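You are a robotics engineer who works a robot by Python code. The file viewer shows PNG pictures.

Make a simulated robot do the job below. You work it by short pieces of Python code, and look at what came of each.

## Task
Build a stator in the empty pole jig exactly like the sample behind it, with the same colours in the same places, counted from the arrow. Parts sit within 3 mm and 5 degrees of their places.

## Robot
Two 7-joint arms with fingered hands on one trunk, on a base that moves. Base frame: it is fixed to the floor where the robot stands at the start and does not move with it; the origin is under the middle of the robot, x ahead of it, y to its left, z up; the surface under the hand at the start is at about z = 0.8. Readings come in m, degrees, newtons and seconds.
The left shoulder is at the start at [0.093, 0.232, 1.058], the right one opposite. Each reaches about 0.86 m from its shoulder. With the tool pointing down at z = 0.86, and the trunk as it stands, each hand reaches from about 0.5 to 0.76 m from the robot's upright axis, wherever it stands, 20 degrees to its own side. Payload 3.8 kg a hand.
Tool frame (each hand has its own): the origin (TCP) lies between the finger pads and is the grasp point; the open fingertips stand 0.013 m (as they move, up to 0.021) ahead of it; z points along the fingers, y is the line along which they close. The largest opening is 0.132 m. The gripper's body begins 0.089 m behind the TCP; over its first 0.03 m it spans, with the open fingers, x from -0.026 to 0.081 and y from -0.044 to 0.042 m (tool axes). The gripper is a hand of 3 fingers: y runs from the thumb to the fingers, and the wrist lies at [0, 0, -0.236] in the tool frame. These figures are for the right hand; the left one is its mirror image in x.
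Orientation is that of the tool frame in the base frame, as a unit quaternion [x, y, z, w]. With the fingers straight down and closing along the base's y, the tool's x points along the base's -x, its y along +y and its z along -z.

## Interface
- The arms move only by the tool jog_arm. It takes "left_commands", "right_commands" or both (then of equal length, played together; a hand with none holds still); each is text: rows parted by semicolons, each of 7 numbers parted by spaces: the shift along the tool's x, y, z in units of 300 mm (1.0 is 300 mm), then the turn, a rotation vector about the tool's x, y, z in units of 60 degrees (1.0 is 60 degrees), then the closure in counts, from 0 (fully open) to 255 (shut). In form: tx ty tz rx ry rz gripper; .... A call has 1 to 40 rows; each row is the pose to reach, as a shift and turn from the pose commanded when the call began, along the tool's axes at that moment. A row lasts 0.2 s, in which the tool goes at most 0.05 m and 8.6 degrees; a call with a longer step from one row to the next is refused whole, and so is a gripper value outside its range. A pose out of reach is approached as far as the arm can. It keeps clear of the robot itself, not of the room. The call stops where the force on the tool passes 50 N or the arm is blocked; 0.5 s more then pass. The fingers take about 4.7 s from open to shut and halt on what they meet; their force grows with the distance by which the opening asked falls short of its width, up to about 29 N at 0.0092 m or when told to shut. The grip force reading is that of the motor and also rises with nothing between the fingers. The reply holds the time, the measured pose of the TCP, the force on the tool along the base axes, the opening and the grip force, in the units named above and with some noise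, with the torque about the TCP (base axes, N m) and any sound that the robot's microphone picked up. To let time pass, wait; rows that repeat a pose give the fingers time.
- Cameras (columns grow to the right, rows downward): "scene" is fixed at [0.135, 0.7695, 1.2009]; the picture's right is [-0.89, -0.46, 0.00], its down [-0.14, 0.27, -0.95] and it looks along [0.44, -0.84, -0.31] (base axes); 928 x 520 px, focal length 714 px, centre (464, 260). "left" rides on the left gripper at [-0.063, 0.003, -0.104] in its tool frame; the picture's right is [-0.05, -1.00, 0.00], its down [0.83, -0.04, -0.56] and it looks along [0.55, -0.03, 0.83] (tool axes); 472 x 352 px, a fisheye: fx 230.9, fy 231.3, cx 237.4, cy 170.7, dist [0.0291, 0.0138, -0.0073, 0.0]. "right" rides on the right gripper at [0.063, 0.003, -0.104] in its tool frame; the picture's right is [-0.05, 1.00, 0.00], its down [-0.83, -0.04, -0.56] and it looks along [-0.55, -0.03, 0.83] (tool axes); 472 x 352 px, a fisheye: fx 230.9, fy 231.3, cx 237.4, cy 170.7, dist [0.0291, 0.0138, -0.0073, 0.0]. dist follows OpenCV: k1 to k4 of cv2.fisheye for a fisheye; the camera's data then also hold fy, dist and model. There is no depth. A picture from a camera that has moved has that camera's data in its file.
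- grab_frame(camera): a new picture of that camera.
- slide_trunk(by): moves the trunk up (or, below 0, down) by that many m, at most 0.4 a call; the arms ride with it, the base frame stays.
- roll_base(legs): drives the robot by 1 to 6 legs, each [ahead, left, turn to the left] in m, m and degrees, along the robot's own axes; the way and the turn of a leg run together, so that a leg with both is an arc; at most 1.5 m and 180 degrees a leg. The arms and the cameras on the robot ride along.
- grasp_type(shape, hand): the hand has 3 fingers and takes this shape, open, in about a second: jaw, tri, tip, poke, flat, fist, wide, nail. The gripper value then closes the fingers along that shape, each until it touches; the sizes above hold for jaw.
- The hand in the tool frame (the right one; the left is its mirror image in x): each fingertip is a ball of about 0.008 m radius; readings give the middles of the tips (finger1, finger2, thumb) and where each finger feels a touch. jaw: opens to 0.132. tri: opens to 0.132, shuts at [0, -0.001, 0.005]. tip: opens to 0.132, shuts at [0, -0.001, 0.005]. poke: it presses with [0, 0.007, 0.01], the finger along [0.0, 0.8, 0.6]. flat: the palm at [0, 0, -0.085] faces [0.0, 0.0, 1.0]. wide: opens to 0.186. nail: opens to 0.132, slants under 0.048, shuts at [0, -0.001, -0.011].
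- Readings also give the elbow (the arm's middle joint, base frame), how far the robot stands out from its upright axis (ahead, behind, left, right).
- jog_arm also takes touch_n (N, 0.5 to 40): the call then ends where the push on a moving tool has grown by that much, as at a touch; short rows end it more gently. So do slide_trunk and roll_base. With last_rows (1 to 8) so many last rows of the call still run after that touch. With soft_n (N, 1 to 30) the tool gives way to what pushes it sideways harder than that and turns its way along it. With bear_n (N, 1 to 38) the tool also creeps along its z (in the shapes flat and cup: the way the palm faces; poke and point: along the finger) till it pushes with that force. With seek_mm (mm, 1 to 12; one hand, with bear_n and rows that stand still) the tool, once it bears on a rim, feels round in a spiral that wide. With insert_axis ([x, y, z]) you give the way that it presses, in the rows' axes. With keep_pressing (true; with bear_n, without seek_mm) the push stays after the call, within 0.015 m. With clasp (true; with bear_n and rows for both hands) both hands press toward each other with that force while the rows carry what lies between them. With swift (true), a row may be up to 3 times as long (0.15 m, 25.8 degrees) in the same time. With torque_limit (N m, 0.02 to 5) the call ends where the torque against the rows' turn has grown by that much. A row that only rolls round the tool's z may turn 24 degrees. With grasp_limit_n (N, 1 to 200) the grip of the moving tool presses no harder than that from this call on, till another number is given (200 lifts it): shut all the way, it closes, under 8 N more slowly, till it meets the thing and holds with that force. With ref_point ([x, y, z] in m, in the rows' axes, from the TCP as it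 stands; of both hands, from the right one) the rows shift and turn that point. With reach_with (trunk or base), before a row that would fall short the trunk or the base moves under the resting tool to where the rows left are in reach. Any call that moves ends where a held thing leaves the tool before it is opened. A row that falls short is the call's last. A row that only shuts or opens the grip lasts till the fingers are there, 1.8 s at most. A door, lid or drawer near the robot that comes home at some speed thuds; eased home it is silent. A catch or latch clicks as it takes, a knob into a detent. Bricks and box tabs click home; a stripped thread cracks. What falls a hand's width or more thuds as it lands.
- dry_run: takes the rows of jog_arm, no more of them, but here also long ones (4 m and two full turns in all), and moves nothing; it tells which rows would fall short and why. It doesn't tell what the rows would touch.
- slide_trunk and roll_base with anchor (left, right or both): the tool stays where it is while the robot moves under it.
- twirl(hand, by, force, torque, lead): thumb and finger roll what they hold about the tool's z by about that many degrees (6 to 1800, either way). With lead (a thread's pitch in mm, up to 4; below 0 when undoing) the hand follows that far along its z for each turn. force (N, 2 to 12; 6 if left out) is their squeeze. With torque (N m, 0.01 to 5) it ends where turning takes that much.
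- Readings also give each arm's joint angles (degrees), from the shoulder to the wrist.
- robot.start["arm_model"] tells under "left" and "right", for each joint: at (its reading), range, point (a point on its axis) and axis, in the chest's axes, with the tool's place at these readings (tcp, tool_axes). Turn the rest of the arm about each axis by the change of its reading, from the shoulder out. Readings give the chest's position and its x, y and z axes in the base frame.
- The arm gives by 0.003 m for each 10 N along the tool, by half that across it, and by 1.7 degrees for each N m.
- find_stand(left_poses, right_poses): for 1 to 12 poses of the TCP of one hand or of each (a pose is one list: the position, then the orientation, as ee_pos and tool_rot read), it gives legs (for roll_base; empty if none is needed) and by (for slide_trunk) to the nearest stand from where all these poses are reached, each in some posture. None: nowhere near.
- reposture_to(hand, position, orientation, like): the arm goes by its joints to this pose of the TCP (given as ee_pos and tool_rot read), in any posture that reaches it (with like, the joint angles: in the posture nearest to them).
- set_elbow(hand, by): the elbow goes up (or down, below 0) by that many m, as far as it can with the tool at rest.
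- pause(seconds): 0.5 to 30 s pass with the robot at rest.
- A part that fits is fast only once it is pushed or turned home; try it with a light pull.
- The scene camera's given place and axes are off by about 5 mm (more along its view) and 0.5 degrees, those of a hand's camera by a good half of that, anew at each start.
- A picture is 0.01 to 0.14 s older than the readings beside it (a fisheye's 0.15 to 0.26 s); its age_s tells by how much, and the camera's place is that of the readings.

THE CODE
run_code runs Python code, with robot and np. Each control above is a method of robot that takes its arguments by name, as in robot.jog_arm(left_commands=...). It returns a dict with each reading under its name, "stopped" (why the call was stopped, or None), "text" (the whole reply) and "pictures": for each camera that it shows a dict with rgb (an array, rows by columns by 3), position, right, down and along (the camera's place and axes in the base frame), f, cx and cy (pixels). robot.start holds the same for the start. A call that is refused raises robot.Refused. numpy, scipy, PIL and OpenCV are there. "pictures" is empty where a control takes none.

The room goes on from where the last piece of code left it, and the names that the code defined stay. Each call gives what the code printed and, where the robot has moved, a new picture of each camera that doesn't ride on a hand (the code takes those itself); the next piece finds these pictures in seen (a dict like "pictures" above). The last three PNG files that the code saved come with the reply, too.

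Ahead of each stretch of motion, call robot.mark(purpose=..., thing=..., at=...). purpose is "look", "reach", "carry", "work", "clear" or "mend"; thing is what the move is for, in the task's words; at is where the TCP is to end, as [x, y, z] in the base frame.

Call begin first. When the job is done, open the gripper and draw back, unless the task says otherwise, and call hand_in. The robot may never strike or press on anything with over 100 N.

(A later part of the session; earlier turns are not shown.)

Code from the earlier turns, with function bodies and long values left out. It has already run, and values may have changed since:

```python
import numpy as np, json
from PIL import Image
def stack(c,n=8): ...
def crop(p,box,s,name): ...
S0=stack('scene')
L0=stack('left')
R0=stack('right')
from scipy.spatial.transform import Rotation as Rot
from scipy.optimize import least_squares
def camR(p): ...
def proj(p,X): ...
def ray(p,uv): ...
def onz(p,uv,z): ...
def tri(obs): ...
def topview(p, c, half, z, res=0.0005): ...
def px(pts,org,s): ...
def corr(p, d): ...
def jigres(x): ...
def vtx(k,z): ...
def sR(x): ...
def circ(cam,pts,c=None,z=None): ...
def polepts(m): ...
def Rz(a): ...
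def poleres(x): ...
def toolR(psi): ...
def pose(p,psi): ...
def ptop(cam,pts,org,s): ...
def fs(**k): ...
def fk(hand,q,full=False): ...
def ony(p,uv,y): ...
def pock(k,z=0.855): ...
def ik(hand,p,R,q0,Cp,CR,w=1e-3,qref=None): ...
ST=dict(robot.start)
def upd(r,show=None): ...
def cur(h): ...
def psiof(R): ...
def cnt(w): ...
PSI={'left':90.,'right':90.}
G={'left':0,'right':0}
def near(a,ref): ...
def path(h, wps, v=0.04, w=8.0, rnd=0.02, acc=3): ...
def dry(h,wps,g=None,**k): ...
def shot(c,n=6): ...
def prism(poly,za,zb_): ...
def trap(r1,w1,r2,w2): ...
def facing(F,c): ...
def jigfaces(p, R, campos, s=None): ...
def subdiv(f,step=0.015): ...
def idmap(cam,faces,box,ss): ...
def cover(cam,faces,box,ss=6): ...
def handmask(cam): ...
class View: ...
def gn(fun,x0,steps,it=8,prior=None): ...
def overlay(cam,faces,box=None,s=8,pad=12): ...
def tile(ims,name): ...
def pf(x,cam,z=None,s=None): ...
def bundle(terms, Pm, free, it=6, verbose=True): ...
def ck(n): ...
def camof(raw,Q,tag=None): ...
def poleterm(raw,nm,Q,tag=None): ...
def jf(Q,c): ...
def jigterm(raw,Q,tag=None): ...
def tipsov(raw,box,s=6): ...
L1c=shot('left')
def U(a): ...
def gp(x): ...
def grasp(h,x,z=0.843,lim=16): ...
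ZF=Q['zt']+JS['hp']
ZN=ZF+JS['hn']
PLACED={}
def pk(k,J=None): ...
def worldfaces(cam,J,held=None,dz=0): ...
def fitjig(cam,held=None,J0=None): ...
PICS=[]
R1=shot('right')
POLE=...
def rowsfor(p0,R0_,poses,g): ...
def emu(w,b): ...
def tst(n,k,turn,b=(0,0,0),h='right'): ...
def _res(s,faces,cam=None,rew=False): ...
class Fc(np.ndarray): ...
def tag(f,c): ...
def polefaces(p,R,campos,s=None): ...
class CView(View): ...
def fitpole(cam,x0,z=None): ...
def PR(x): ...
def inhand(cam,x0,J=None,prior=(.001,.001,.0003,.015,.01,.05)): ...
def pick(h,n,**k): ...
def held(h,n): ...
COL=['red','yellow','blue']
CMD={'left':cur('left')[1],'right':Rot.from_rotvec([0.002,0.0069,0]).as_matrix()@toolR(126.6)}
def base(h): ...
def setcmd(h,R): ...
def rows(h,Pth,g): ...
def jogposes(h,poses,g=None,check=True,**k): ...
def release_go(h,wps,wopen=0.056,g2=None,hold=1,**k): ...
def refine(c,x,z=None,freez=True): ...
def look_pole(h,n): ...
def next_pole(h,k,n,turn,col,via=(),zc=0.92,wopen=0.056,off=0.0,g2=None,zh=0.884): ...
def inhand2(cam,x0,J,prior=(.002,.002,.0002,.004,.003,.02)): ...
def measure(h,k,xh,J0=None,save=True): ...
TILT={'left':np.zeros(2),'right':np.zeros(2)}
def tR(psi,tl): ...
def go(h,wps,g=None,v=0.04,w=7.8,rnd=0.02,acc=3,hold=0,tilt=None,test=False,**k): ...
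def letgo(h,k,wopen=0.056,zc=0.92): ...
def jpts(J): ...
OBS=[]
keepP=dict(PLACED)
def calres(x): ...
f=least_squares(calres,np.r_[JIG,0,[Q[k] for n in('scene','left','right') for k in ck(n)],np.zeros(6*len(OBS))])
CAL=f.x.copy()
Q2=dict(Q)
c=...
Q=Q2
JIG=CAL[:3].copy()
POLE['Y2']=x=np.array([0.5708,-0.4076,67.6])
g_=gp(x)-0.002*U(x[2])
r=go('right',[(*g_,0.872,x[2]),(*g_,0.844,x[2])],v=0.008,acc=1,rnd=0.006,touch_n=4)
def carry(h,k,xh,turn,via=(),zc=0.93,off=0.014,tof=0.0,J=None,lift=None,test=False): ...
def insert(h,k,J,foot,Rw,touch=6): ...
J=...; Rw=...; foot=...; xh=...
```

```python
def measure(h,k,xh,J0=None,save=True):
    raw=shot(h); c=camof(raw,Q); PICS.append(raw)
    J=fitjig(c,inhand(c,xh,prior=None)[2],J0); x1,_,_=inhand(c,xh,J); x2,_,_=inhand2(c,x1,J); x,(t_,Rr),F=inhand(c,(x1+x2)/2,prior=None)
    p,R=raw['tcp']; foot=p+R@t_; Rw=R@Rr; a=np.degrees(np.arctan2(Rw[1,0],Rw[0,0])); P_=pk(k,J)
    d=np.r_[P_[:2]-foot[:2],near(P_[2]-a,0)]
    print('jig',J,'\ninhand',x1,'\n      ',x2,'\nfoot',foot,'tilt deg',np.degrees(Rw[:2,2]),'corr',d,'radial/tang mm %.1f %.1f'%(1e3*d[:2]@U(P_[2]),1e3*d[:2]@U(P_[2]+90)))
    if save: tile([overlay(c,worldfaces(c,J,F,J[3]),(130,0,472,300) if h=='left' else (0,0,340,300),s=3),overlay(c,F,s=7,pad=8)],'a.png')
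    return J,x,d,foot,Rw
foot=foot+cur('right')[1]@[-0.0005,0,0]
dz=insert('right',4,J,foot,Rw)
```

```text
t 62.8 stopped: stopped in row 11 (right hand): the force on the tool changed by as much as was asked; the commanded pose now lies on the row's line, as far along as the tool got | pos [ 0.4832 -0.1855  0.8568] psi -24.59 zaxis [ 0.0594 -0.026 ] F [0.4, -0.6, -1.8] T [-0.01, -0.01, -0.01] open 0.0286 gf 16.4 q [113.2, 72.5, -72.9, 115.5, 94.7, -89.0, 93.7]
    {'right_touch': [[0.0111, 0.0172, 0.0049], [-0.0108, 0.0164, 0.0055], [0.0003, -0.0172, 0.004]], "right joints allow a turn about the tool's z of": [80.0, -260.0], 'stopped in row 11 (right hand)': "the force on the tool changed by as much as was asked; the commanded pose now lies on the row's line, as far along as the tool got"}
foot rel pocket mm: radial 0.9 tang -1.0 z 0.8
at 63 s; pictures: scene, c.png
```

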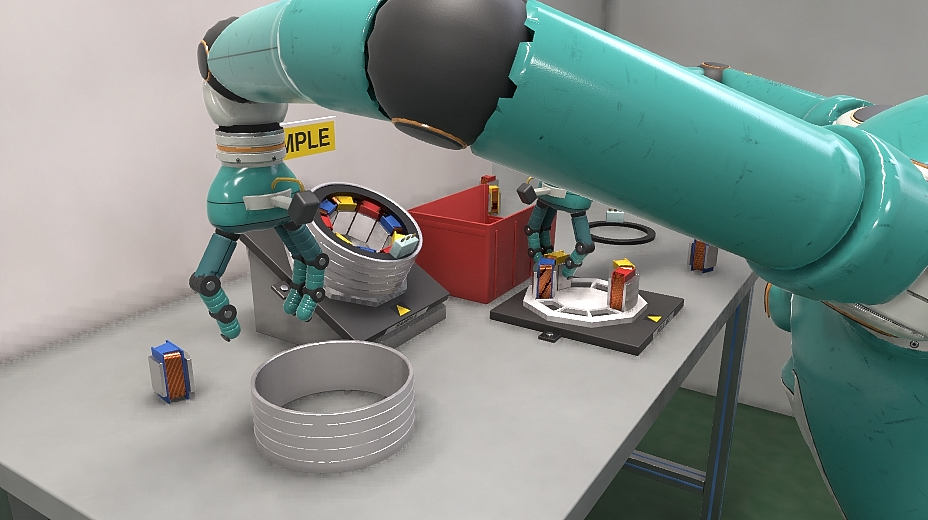

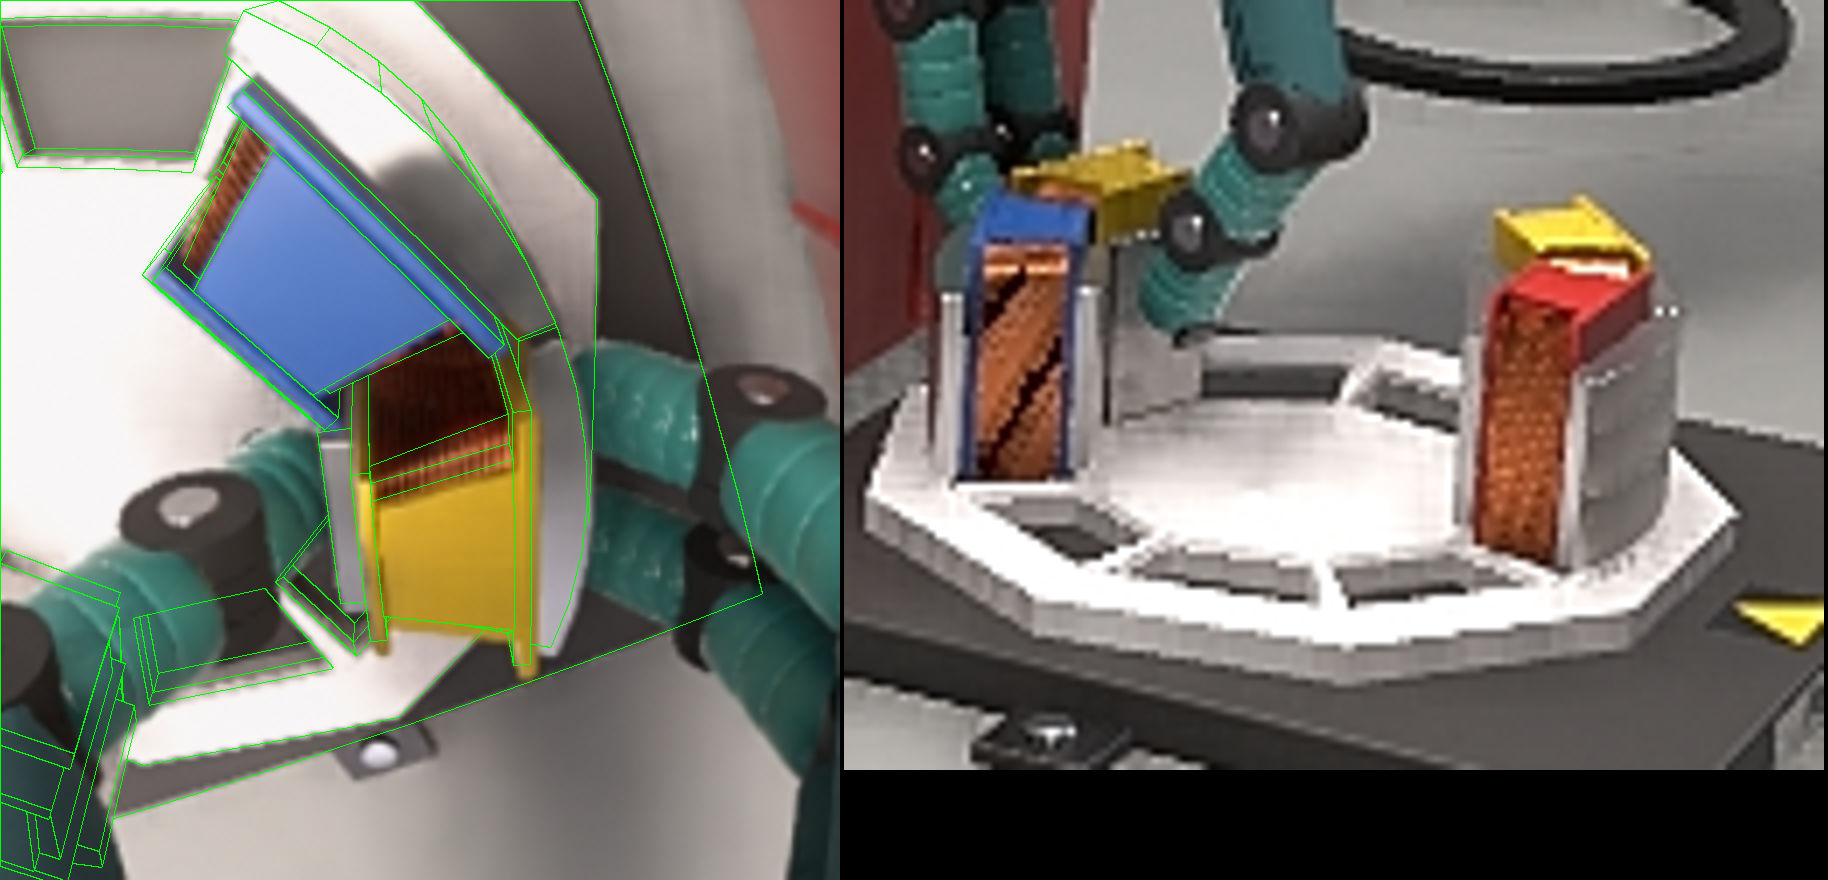

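```python
def reach_pole(h,n,turn,col,via=(),zc=0.92,tilt=(0,0),w0=0.056,zh=0.884,test=False):
    x=POLE[n]; g_=gp(x); a=near(x[2],turn); p,_=cur(h); g0=G[h]
    if not test: robot.mark(purpose='reach',thing=col+' pole',at=[float(g_[0]),float(g_[1]),0.843])
    go(h,[(p[0],p[1],zc,PSI[h])]+list(via)+[(*g_,zc-0.005,a),(*g_,zh,a)],hold=2,tilt=tilt,g=lambda P_:[g0]*4+[cnt(w0)]*(len(P_)-4),test=test)
    if not test: return look_pole(h,n)
TILT['right']=np.array([-3.7,0])
letgo('right',4,0.05)
x=reach_pole('right','R2',-125,'red')
```

```text
t 64.0 stopped: None | pos [ 0.4833 -0.1855  0.8568] psi -24.59 zaxis [ 0.0594 -0.026 ] F [0.5, -1.2, -0.1] T [0.0, 0.04, 0.0] open 0.0492 gf 0.1 q [113.1, 72.5, -72.9, 115.5, 94.7, -89.0, 93.7]
    {'left_mean force': [-0.01, -0.34, -0.11], 'right_mean force': [-0.12, -0.23, -0.33], "right joints allow a turn about the tool's z of": [80.0, -260.0]}
t 67.9 stopped: None | pos [ 0.3164 -0.6331  0.8824] psi -125.28 zaxis [ 0.0051 -0.0037] F [1.2, 0.2, -0.2] T [0.0, 0.02, -0.01] open 0.056 gf 0.1 q [103.3, 131.8, -88.2, 95.3, 110.1, -80.7, 111.0]
    {'left_mean force': [0.12, -0.17, 0.49], 'right_mean force': [0.2, -0.21, -0.44], "right joints allow a turn about the tool's z of": [60.0, -280.0]}
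R2 [   0.3172   -0.6366 -124.4491] z 0.7974706574065008 moved [-0.0011 -0.0037  0.8867] rms 6.8
at 68 s; pictures: scene, a.png
```

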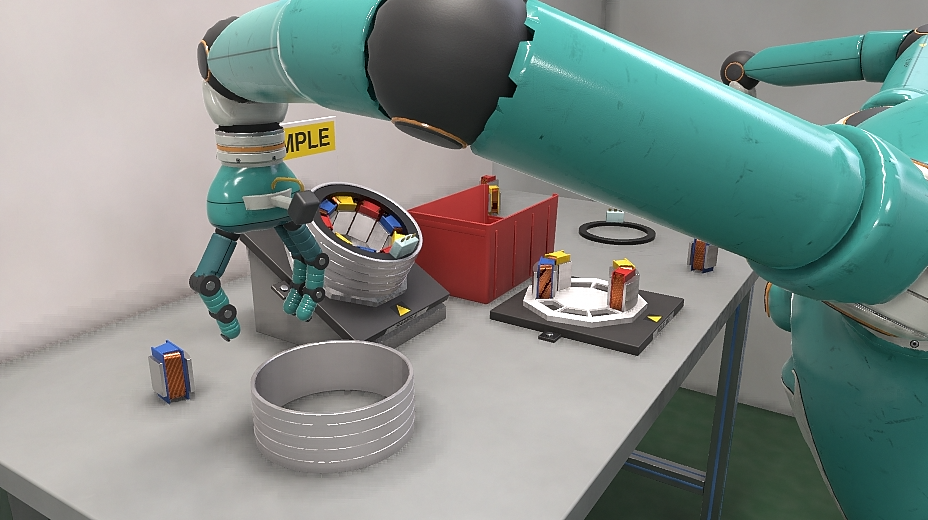

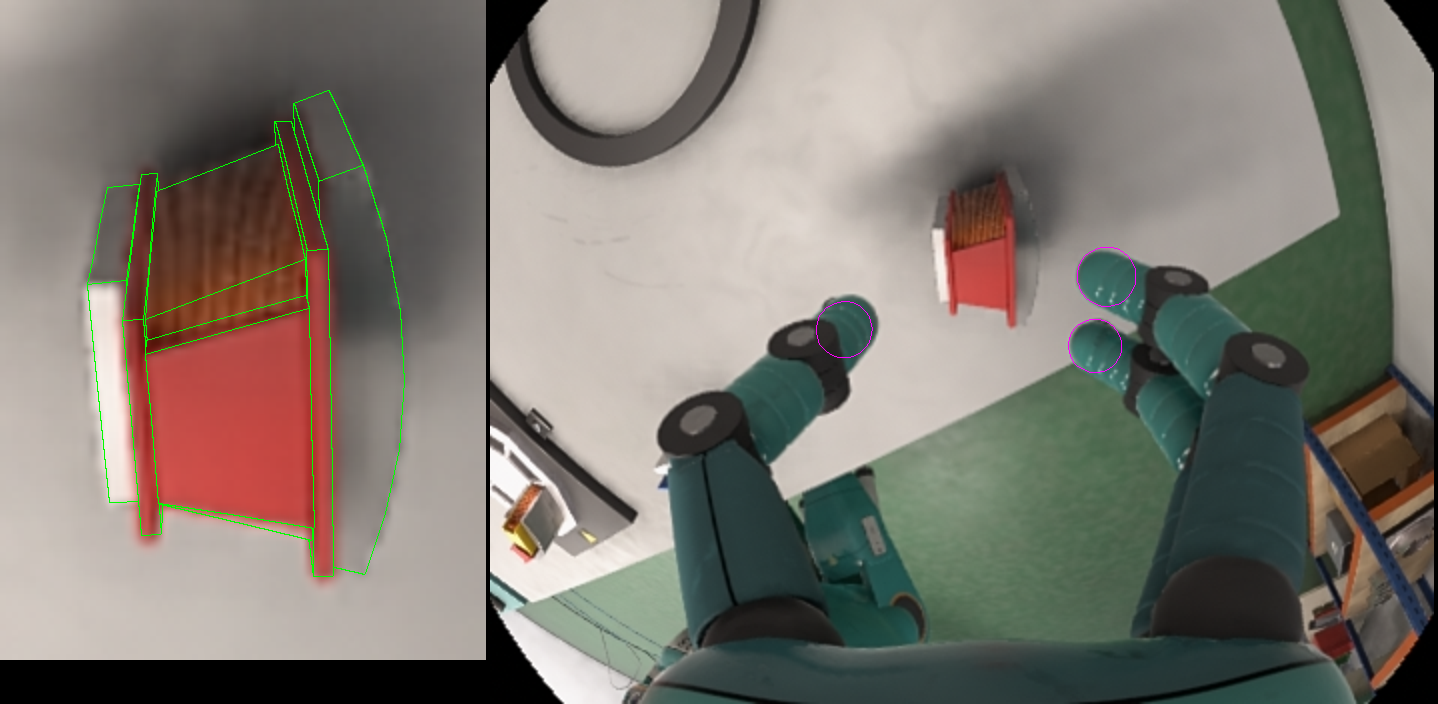

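```python
xh=pick('right','R2')
if 0.026<ST['right_opening']<0.034:
    J,xh,d,foot,Rw=carry('right',3,xh,-65,off=0.012)
```

```text
t 70.6 stopped: None | pos [ 0.3145 -0.6387  0.8442] psi -124.80 zaxis [0.0018 0.0057] F [0.4, 0.8, -0.1] T [-0.01, 0.02, -0.03] open 0.0298 gf 15.9 q [101.6, 130.2, -93.8, 95.1, 110.8, -73.7, 109.2]
    {'left_mean force': [0.01, -0.07, -0.1], 'right_mean force': [0.15, 0.03, 0.06], 'right_touch': [[0.0114, 0.0168, 0.0049], [-0.0109, 0.017, 0.0055], [0.0004, -0.017, 0.0042]], "right joints allow a turn about the tool's z of": [60.0, -280.0]}
shift [ 0.0004 -0.0014 -0.0231] 
xh [ 0.0021 -0.0024  0.0014 -0.0057  0.0018 -0.0058] 
x6 [ 0.002  -0.0025  0.0015  0.005  -0.0084  0.0013]
t 74.5 stopped: None | pos [ 0.4603 -0.2253  0.8744] psi -64.12 zaxis [-0.0011 -0.0043] F [0.1, 0.7, -3.2] T [-0.02, 0.02, 0.03] open 0.0295 gf 16.1 q [111.5, 80.7, -69.9, 117.9, 100.7, -90.5, 127.7]
    {'left_mean force': [0.13, 0.29, -0.22], 'right_mean force': [-0.4, 0.26, -3.23], 'right_touch': [[0.0107, 0.0166, 0.0057], [-0.0102, 0.0174, 0.0044], [0.0001, -0.0163, 0.0043]], "right joints allow a turn about the tool's z of": [40.0, -300.0]}
jig [ 0.4303 -0.1601 -4.381  -0.0018] 
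inhand [ 0.0013 -0.004   0.0018 -0.0044 -0.0125 -0.0027] 
       [ 0.002  -0.0044  0.0016  0.0147 -0.007  -0.0045] 
foot [ 0.4594 -0.221   0.8297] tilt deg [0.6936 0.2285] corr [-0.0056  0.0117 -0.4622] radial/tang mm -12.9 0.0
at 75 s; pictures: scene, b.png, a.png
```

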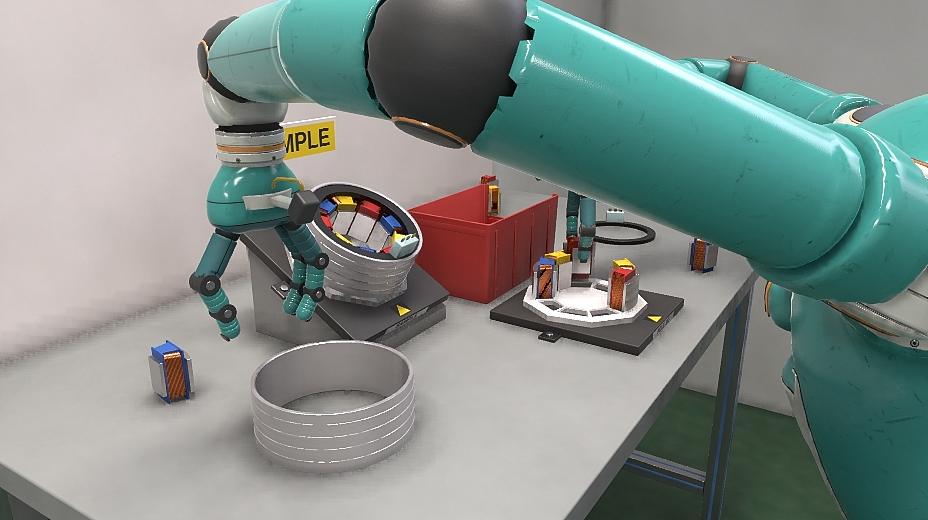

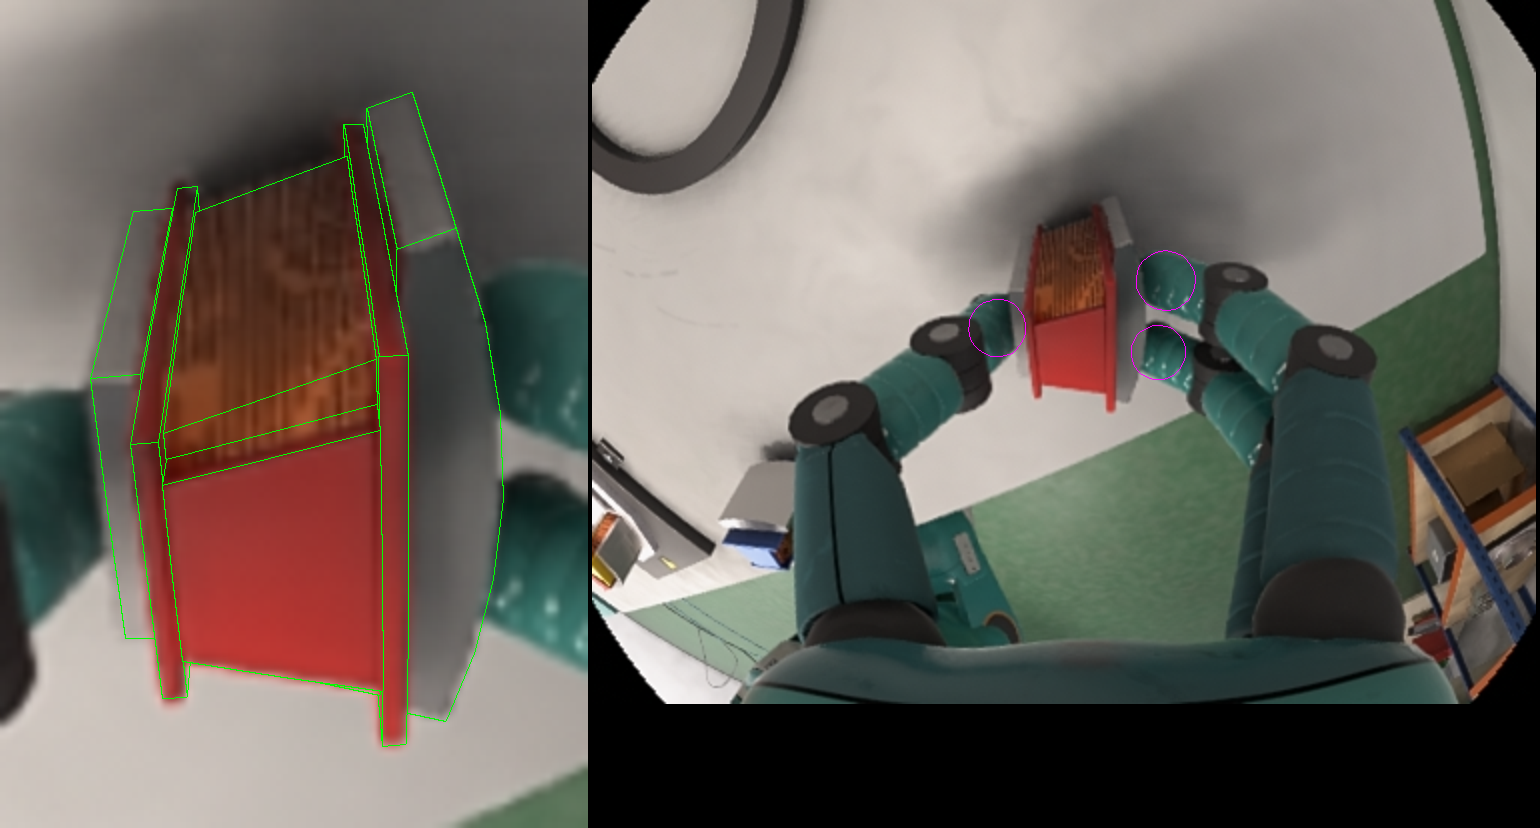

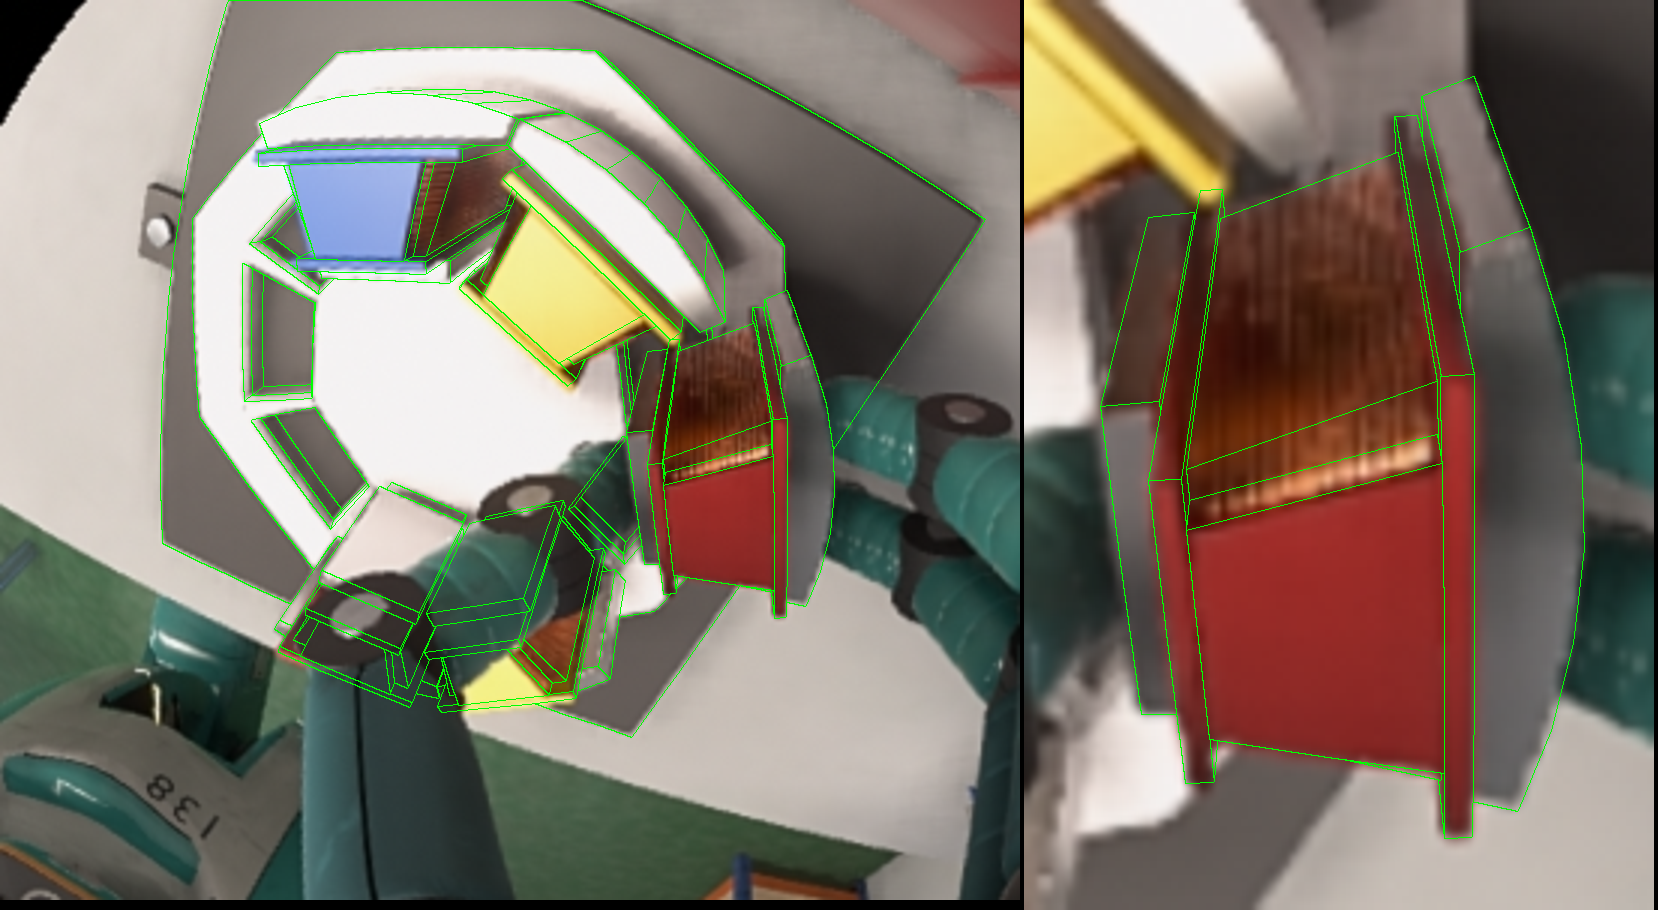

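```python
dz=insert('right',3,J,foot,Rw)
def tst2(h,n,k,turn,b=(0,0,0),da=0):
    x=POLE[n]; a=near(x[2],turn[0]); P_=pk(k); a2=near(P_[2],turn[1])+da; p,_=cur(h); print(n,k,round(a),round(a2),b,end=' '); o=P_[:2]+0.018*U(a2); t_=P_[:2]+0.004*U(a2)
    dry(h,[(p[0],p[1],0.92,PSI[h])]+[emu(w,b) for w in [(*x[:2],0.92,a),(*x[:2],0.843,a),(*x[:2],0.92,a),(*o,0.92,a2),(*o,0.875,a2),(*t_,0.87,a2),(*t_,0.853,a2)]],rnd=0)
for da in (0,-3,-6): tst2('right','B2',2,(-27,-105),da=da)
for da in (0,-6,-12): tst2('right','B2',2,(-27,-105),(0.045,0.06,-13),da=da)
tst2('left','BL',8,(255,135),(0.045,0.06,-13))
```

```text
t 77.4 stopped: stopped in row 11 (right hand): the force on the tool changed by as much as was asked; the commanded pose now lies on the row's line, as far along as the tool got | pos [ 0.4528 -0.2133  0.8575] psi -64.57 zaxis [0.0078 0.0018] F [0.3, -0.1, -0.8] T [-0.01, 0.01, -0.01] open 0.0294 gf 16.0 q [109.8, 79.5, -70.3, 120.2, 98.6, -88.5, 131.0]
    {'right_touch': [[0.0111, 0.0168, 0.0048], [-0.0113, 0.0158, 0.005], [-0.0002, -0.0178, 0.0034]], "right joints allow a turn about the tool's z of": [40.0, -300.0], 'stopped in row 11 (right hand)': "the force on the tool changed by as much as was asked; the commanded pose now lies on the row's line, as far along as the tool got"}
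foot rel pocket mm: radial -1.2 tang -1.1 z 0.1
B2 2 -27 -104 (0, 0, 0) 26 rows: every row is in reach
B2 2 -27 -107 (0, 0, 0) 26 rows: every row is in reach
B2 2 -27 -110 (0, 0, 0) 27 rows: every row is in reach
B2 2 -27 -104 (0.045, 0.06, -13) 26 rows: every row is in reach
B2 2 -27 -110 (0.045, 0.06, -13) 26 rows: every row is in reach
B2 2 -27 -116 (0.045, 0.06, -13) 27 rows: every row is in reach
BL 8 255 136 (0.045, 0.06, -13) 26 rows: every row is in reach
at 77 s; pictures: scene, c.png
```

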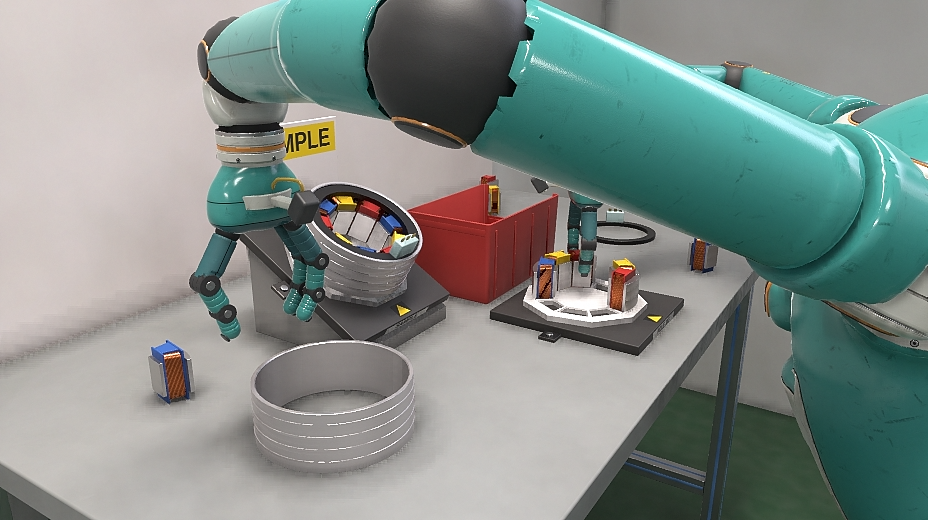

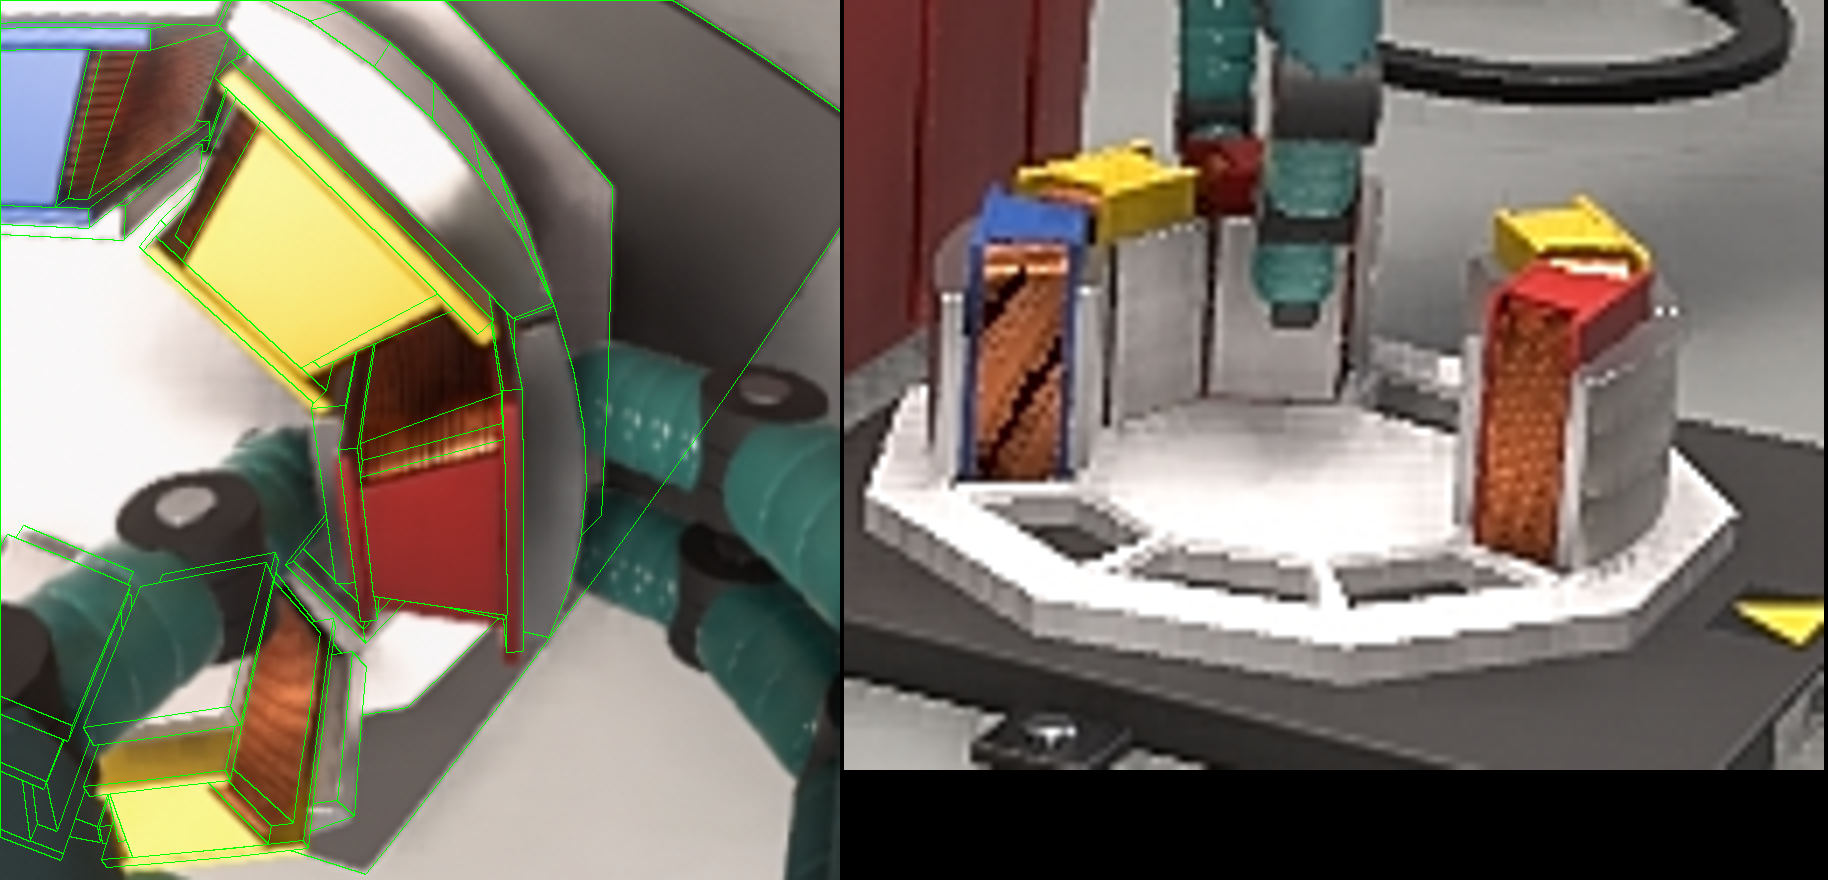

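```python
letgo('right',3)
x=reach_pole('right','B2',-27,'blue')
```

```text
t 78.8 stopped: None | pos [ 0.4518 -0.2138  0.8583] psi -64.57 zaxis [0.0078 0.0018] F [-0.2, -0.6, 0.5] T [0.0, 0.0, -0.03] open 0.0551 gf 0.1 q [109.8, 79.6, -70.3, 120.5, 98.6, -88.5, 131.3]
    {'left_mean force': [-0.22, 0.13, -0.02], 'right_mean force': [0.23, -0.16, 0.01], "right joints allow a turn about the tool's z of": [40.0, -300.0]}
t 81.4 stopped: None | pos [ 0.3142 -0.4359  0.8828] psi -27.48 zaxis [-0.0027  0.0007] F [0.8, -0.5, -0.7] T [-0.03, 0.0, 0.01] open 0.0553 gf 0.0 q [104.2, 131.8, -76.4, 131.9, 108.6, -80.3, 52.1]
    {'left_mean force': [0.2, 0.0, -0.09], 'right_mean force': [0.14, 0.05, -0.43], "right joints allow a turn about the tool's z of": [120.0, -220.0]}
B2 [  0.3098  -0.4385 -28.8646] z 0.7997704033044993 moved [-0.0024 -0.0038 -1.4269] rms 6.6
at 81 s; pictures: scene, a.png
```

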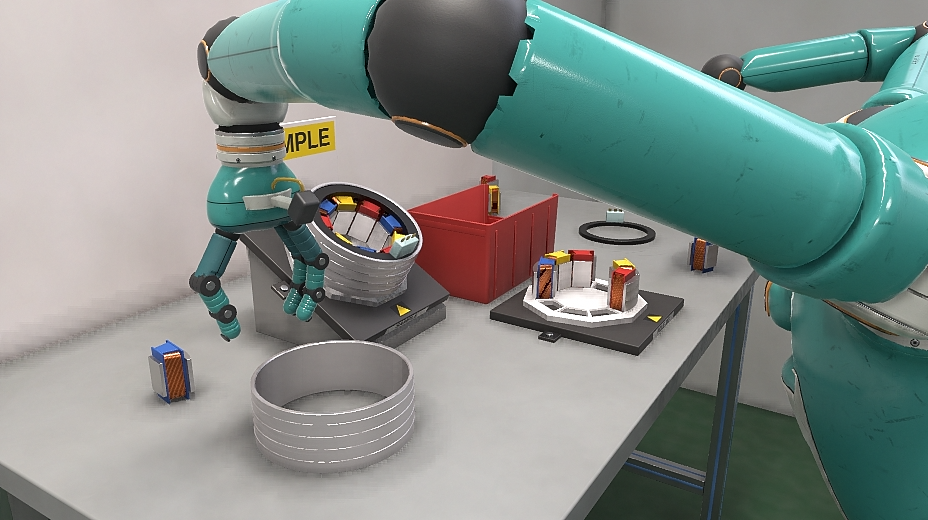

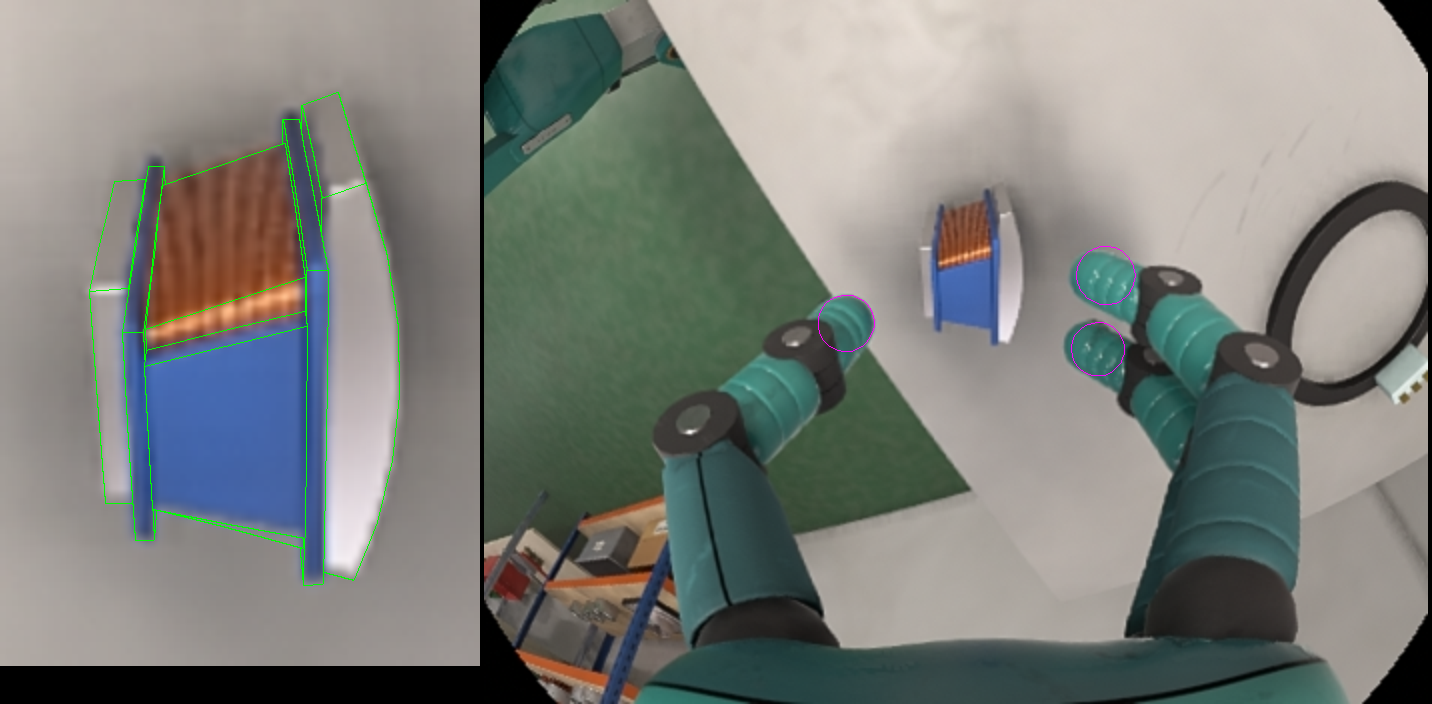

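```python
POLE['B2']=np.array([0.3102,-0.4378,-28.3])
xh=pick('right','B2')
if 0.026<ST['right_opening']<0.034:
    J,xh,d,foot,Rw=carry('right',2,xh,-105,off=0.014,zc=0.905)
```

```text
t 84.1 stopped: None | pos [ 0.3132 -0.4386  0.8436] psi -28.41 zaxis [-0.0055  0.0014] F [-0.4, -0.2, 0.4] T [-0.02, -0.01, -0.02] open 0.0297 gf 15.4 q [102.1, 130.8, -82.9, 133.3, 103.3, -73.4, 53.6]
    {'left_mean force': [-0.09, 0.05, 0.19], 'right_mean force': [0.13, -0.07, 0.0], 'right_touch': [[0.0108, 0.0187, 0.005], [-0.0109, 0.0177, 0.0047], [0.0001, -0.0157, 0.0045]], "right joints allow a turn about the tool's z of": [120.0, -220.0]}
shift [-0.0004 -0.0011 -0.4771] 
xh [-0.0019 -0.0029  0.0008 -0.0055  0.0014  0.0065] 
x6 [-0.0017 -0.0029  0.0008  0.0012  0.0111  0.0071]
t 87.4 stopped: None | pos [ 0.4149 -0.2311  0.8756] psi -104.25 zaxis [0.0002 0.002 ] F [-0.3, 0.6, -2.2] T [0.03, -0.01, -0.02] open 0.0296 gf 16.4 q [108.5, 86.1, -65.9, 127.9, 102.3, -89.9, 172.4]
    {'left_mean force': [0.02, -0.04, 0.31], 'right_mean force': [0.23, 0.18, -3.24], 'right_touch': [[0.0114, 0.019, 0.0046], [-0.0108, 0.0181, 0.0046], [0.0003, -0.0162, 0.0034]], "right joints allow a turn about the tool's z of": [0.0, -340.0]}
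jig [ 0.431  -0.1613 -4.6645  0.002 ] 
inhand [-0.002  -0.0017  0.0009  0.0166  0.0104  0.0024] 
       [-0.001  -0.0017  0.0007  0.0163  0.0105  0.0229] 
foot [ 0.4145 -0.2284  0.8318] tilt deg [-0.8309 -0.8757] corr [0.0027 0.0143 0.3063] radial/tang mm -14.5 -1.0
at 87 s; pictures: scene, b.png, a.png
```

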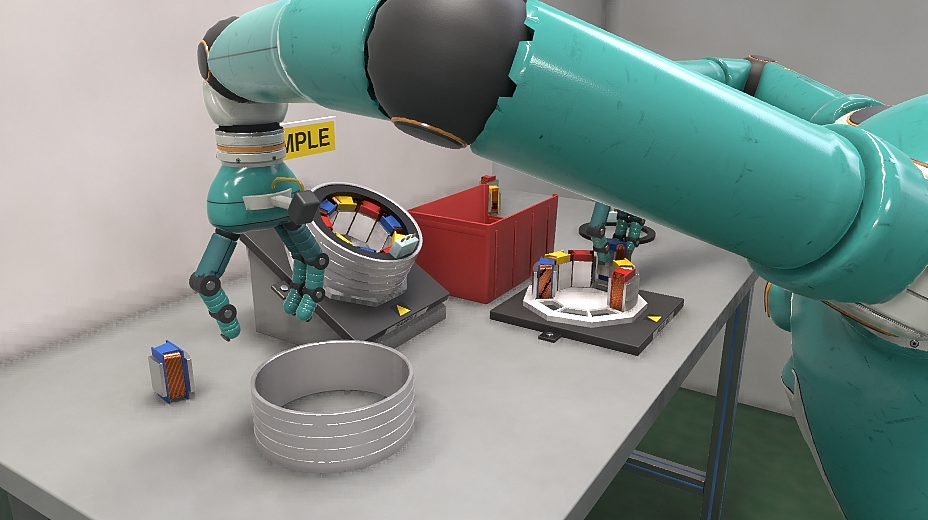

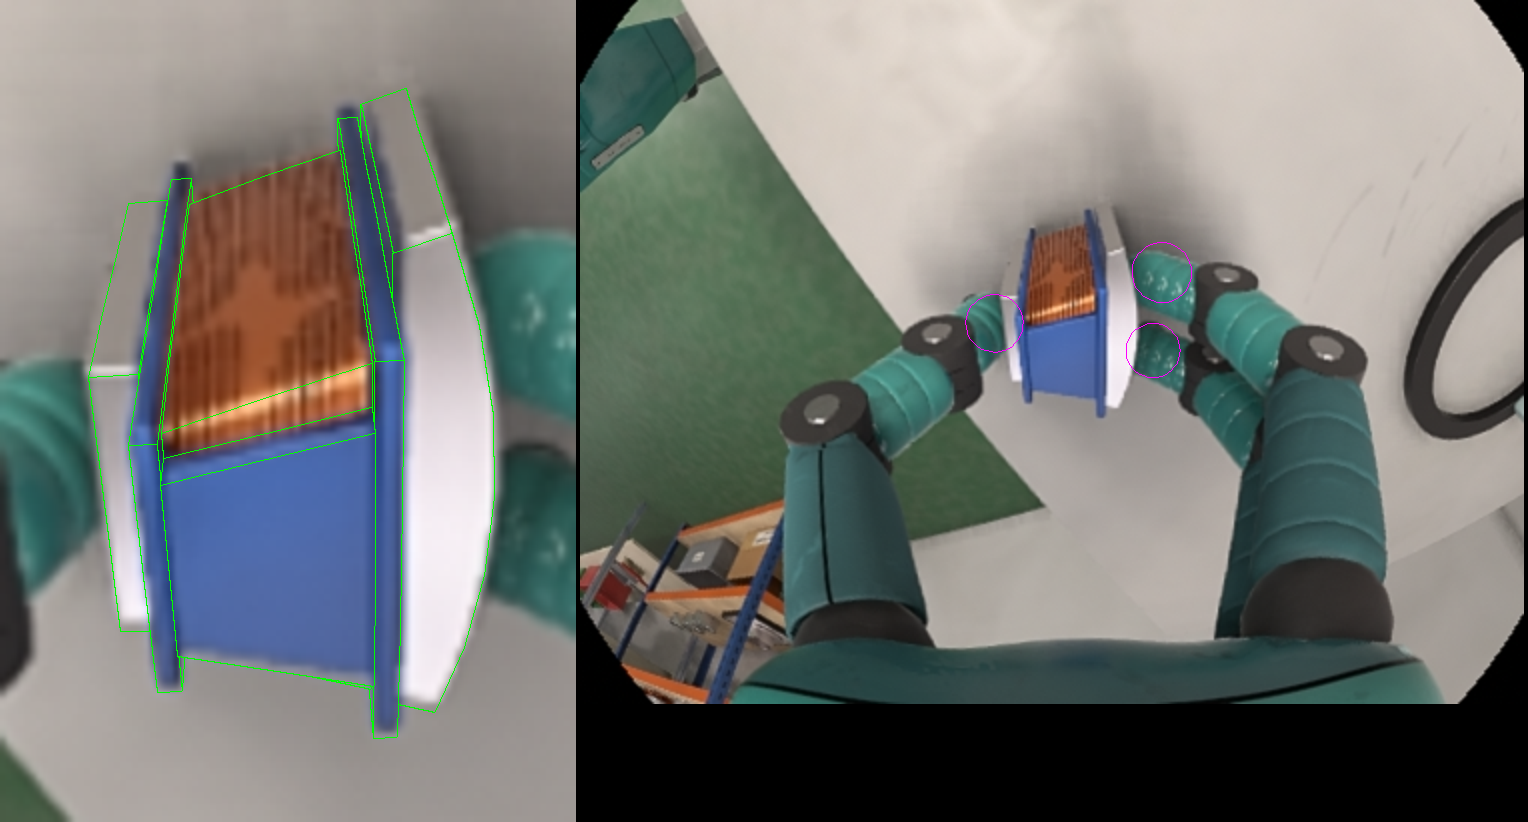

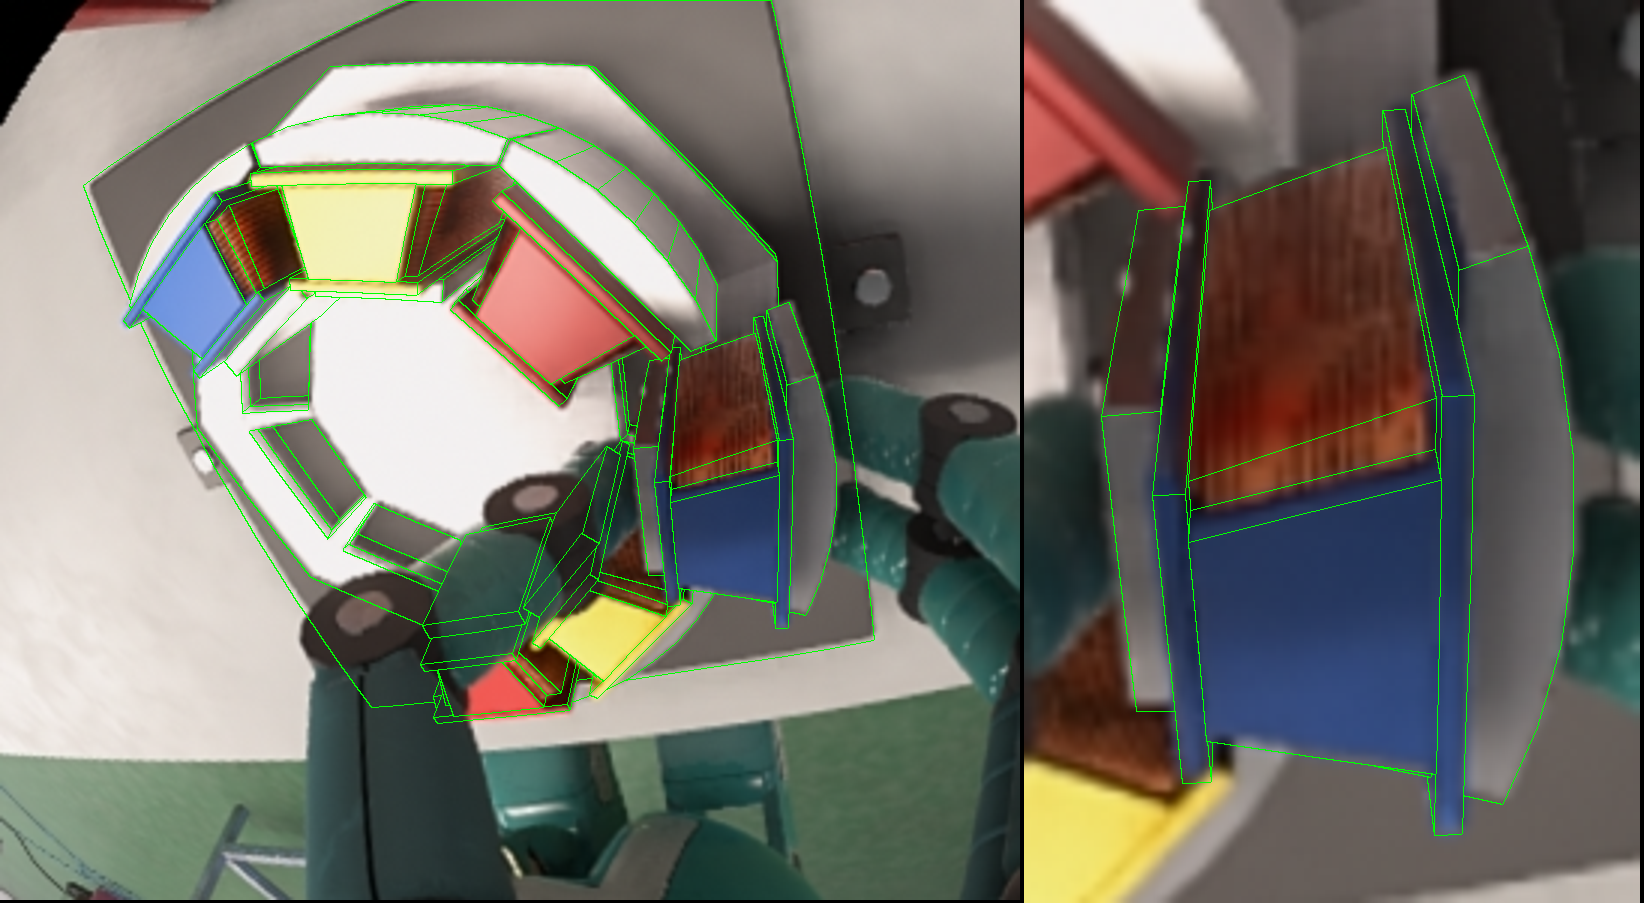

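```python
foot=foot+cur('right')[1]@[0.0003,0,0]
dz=insert('right',2,J,foot,Rw)
```

```text
t 90.2 stopped: stopped in row 11 (right hand): the force on the tool changed by as much as was asked; the commanded pose now lies on the row's line, as far along as the tool got | pos [ 0.4174 -0.2169  0.8576] psi -104.36 zaxis [-0.003  -0.0077] F [-0.9, 0.5, -1.9] T [0.01, 0.01, 0.02] open 0.0297 gf 15.8 q [134.0, 83.8, -99.3, 127.7, 103.4, -76.7, 172.6]
    {'right_touch': [[0.0103, 0.0182, 0.0056], [-0.0111, 0.0183, 0.0049], [0.0, -0.016, 0.0038]], "right joints allow a turn about the tool's z of": [0.0, -340.0], 'stopped in row 11 (right hand)': "the force on the tool changed by as much as was asked; the commanded pose now lies on the row's line, as far along as the tool got"}
foot rel pocket mm: radial 0.6 tang 0.1 z 1.0
at 90 s; pictures: scene, c.png
```

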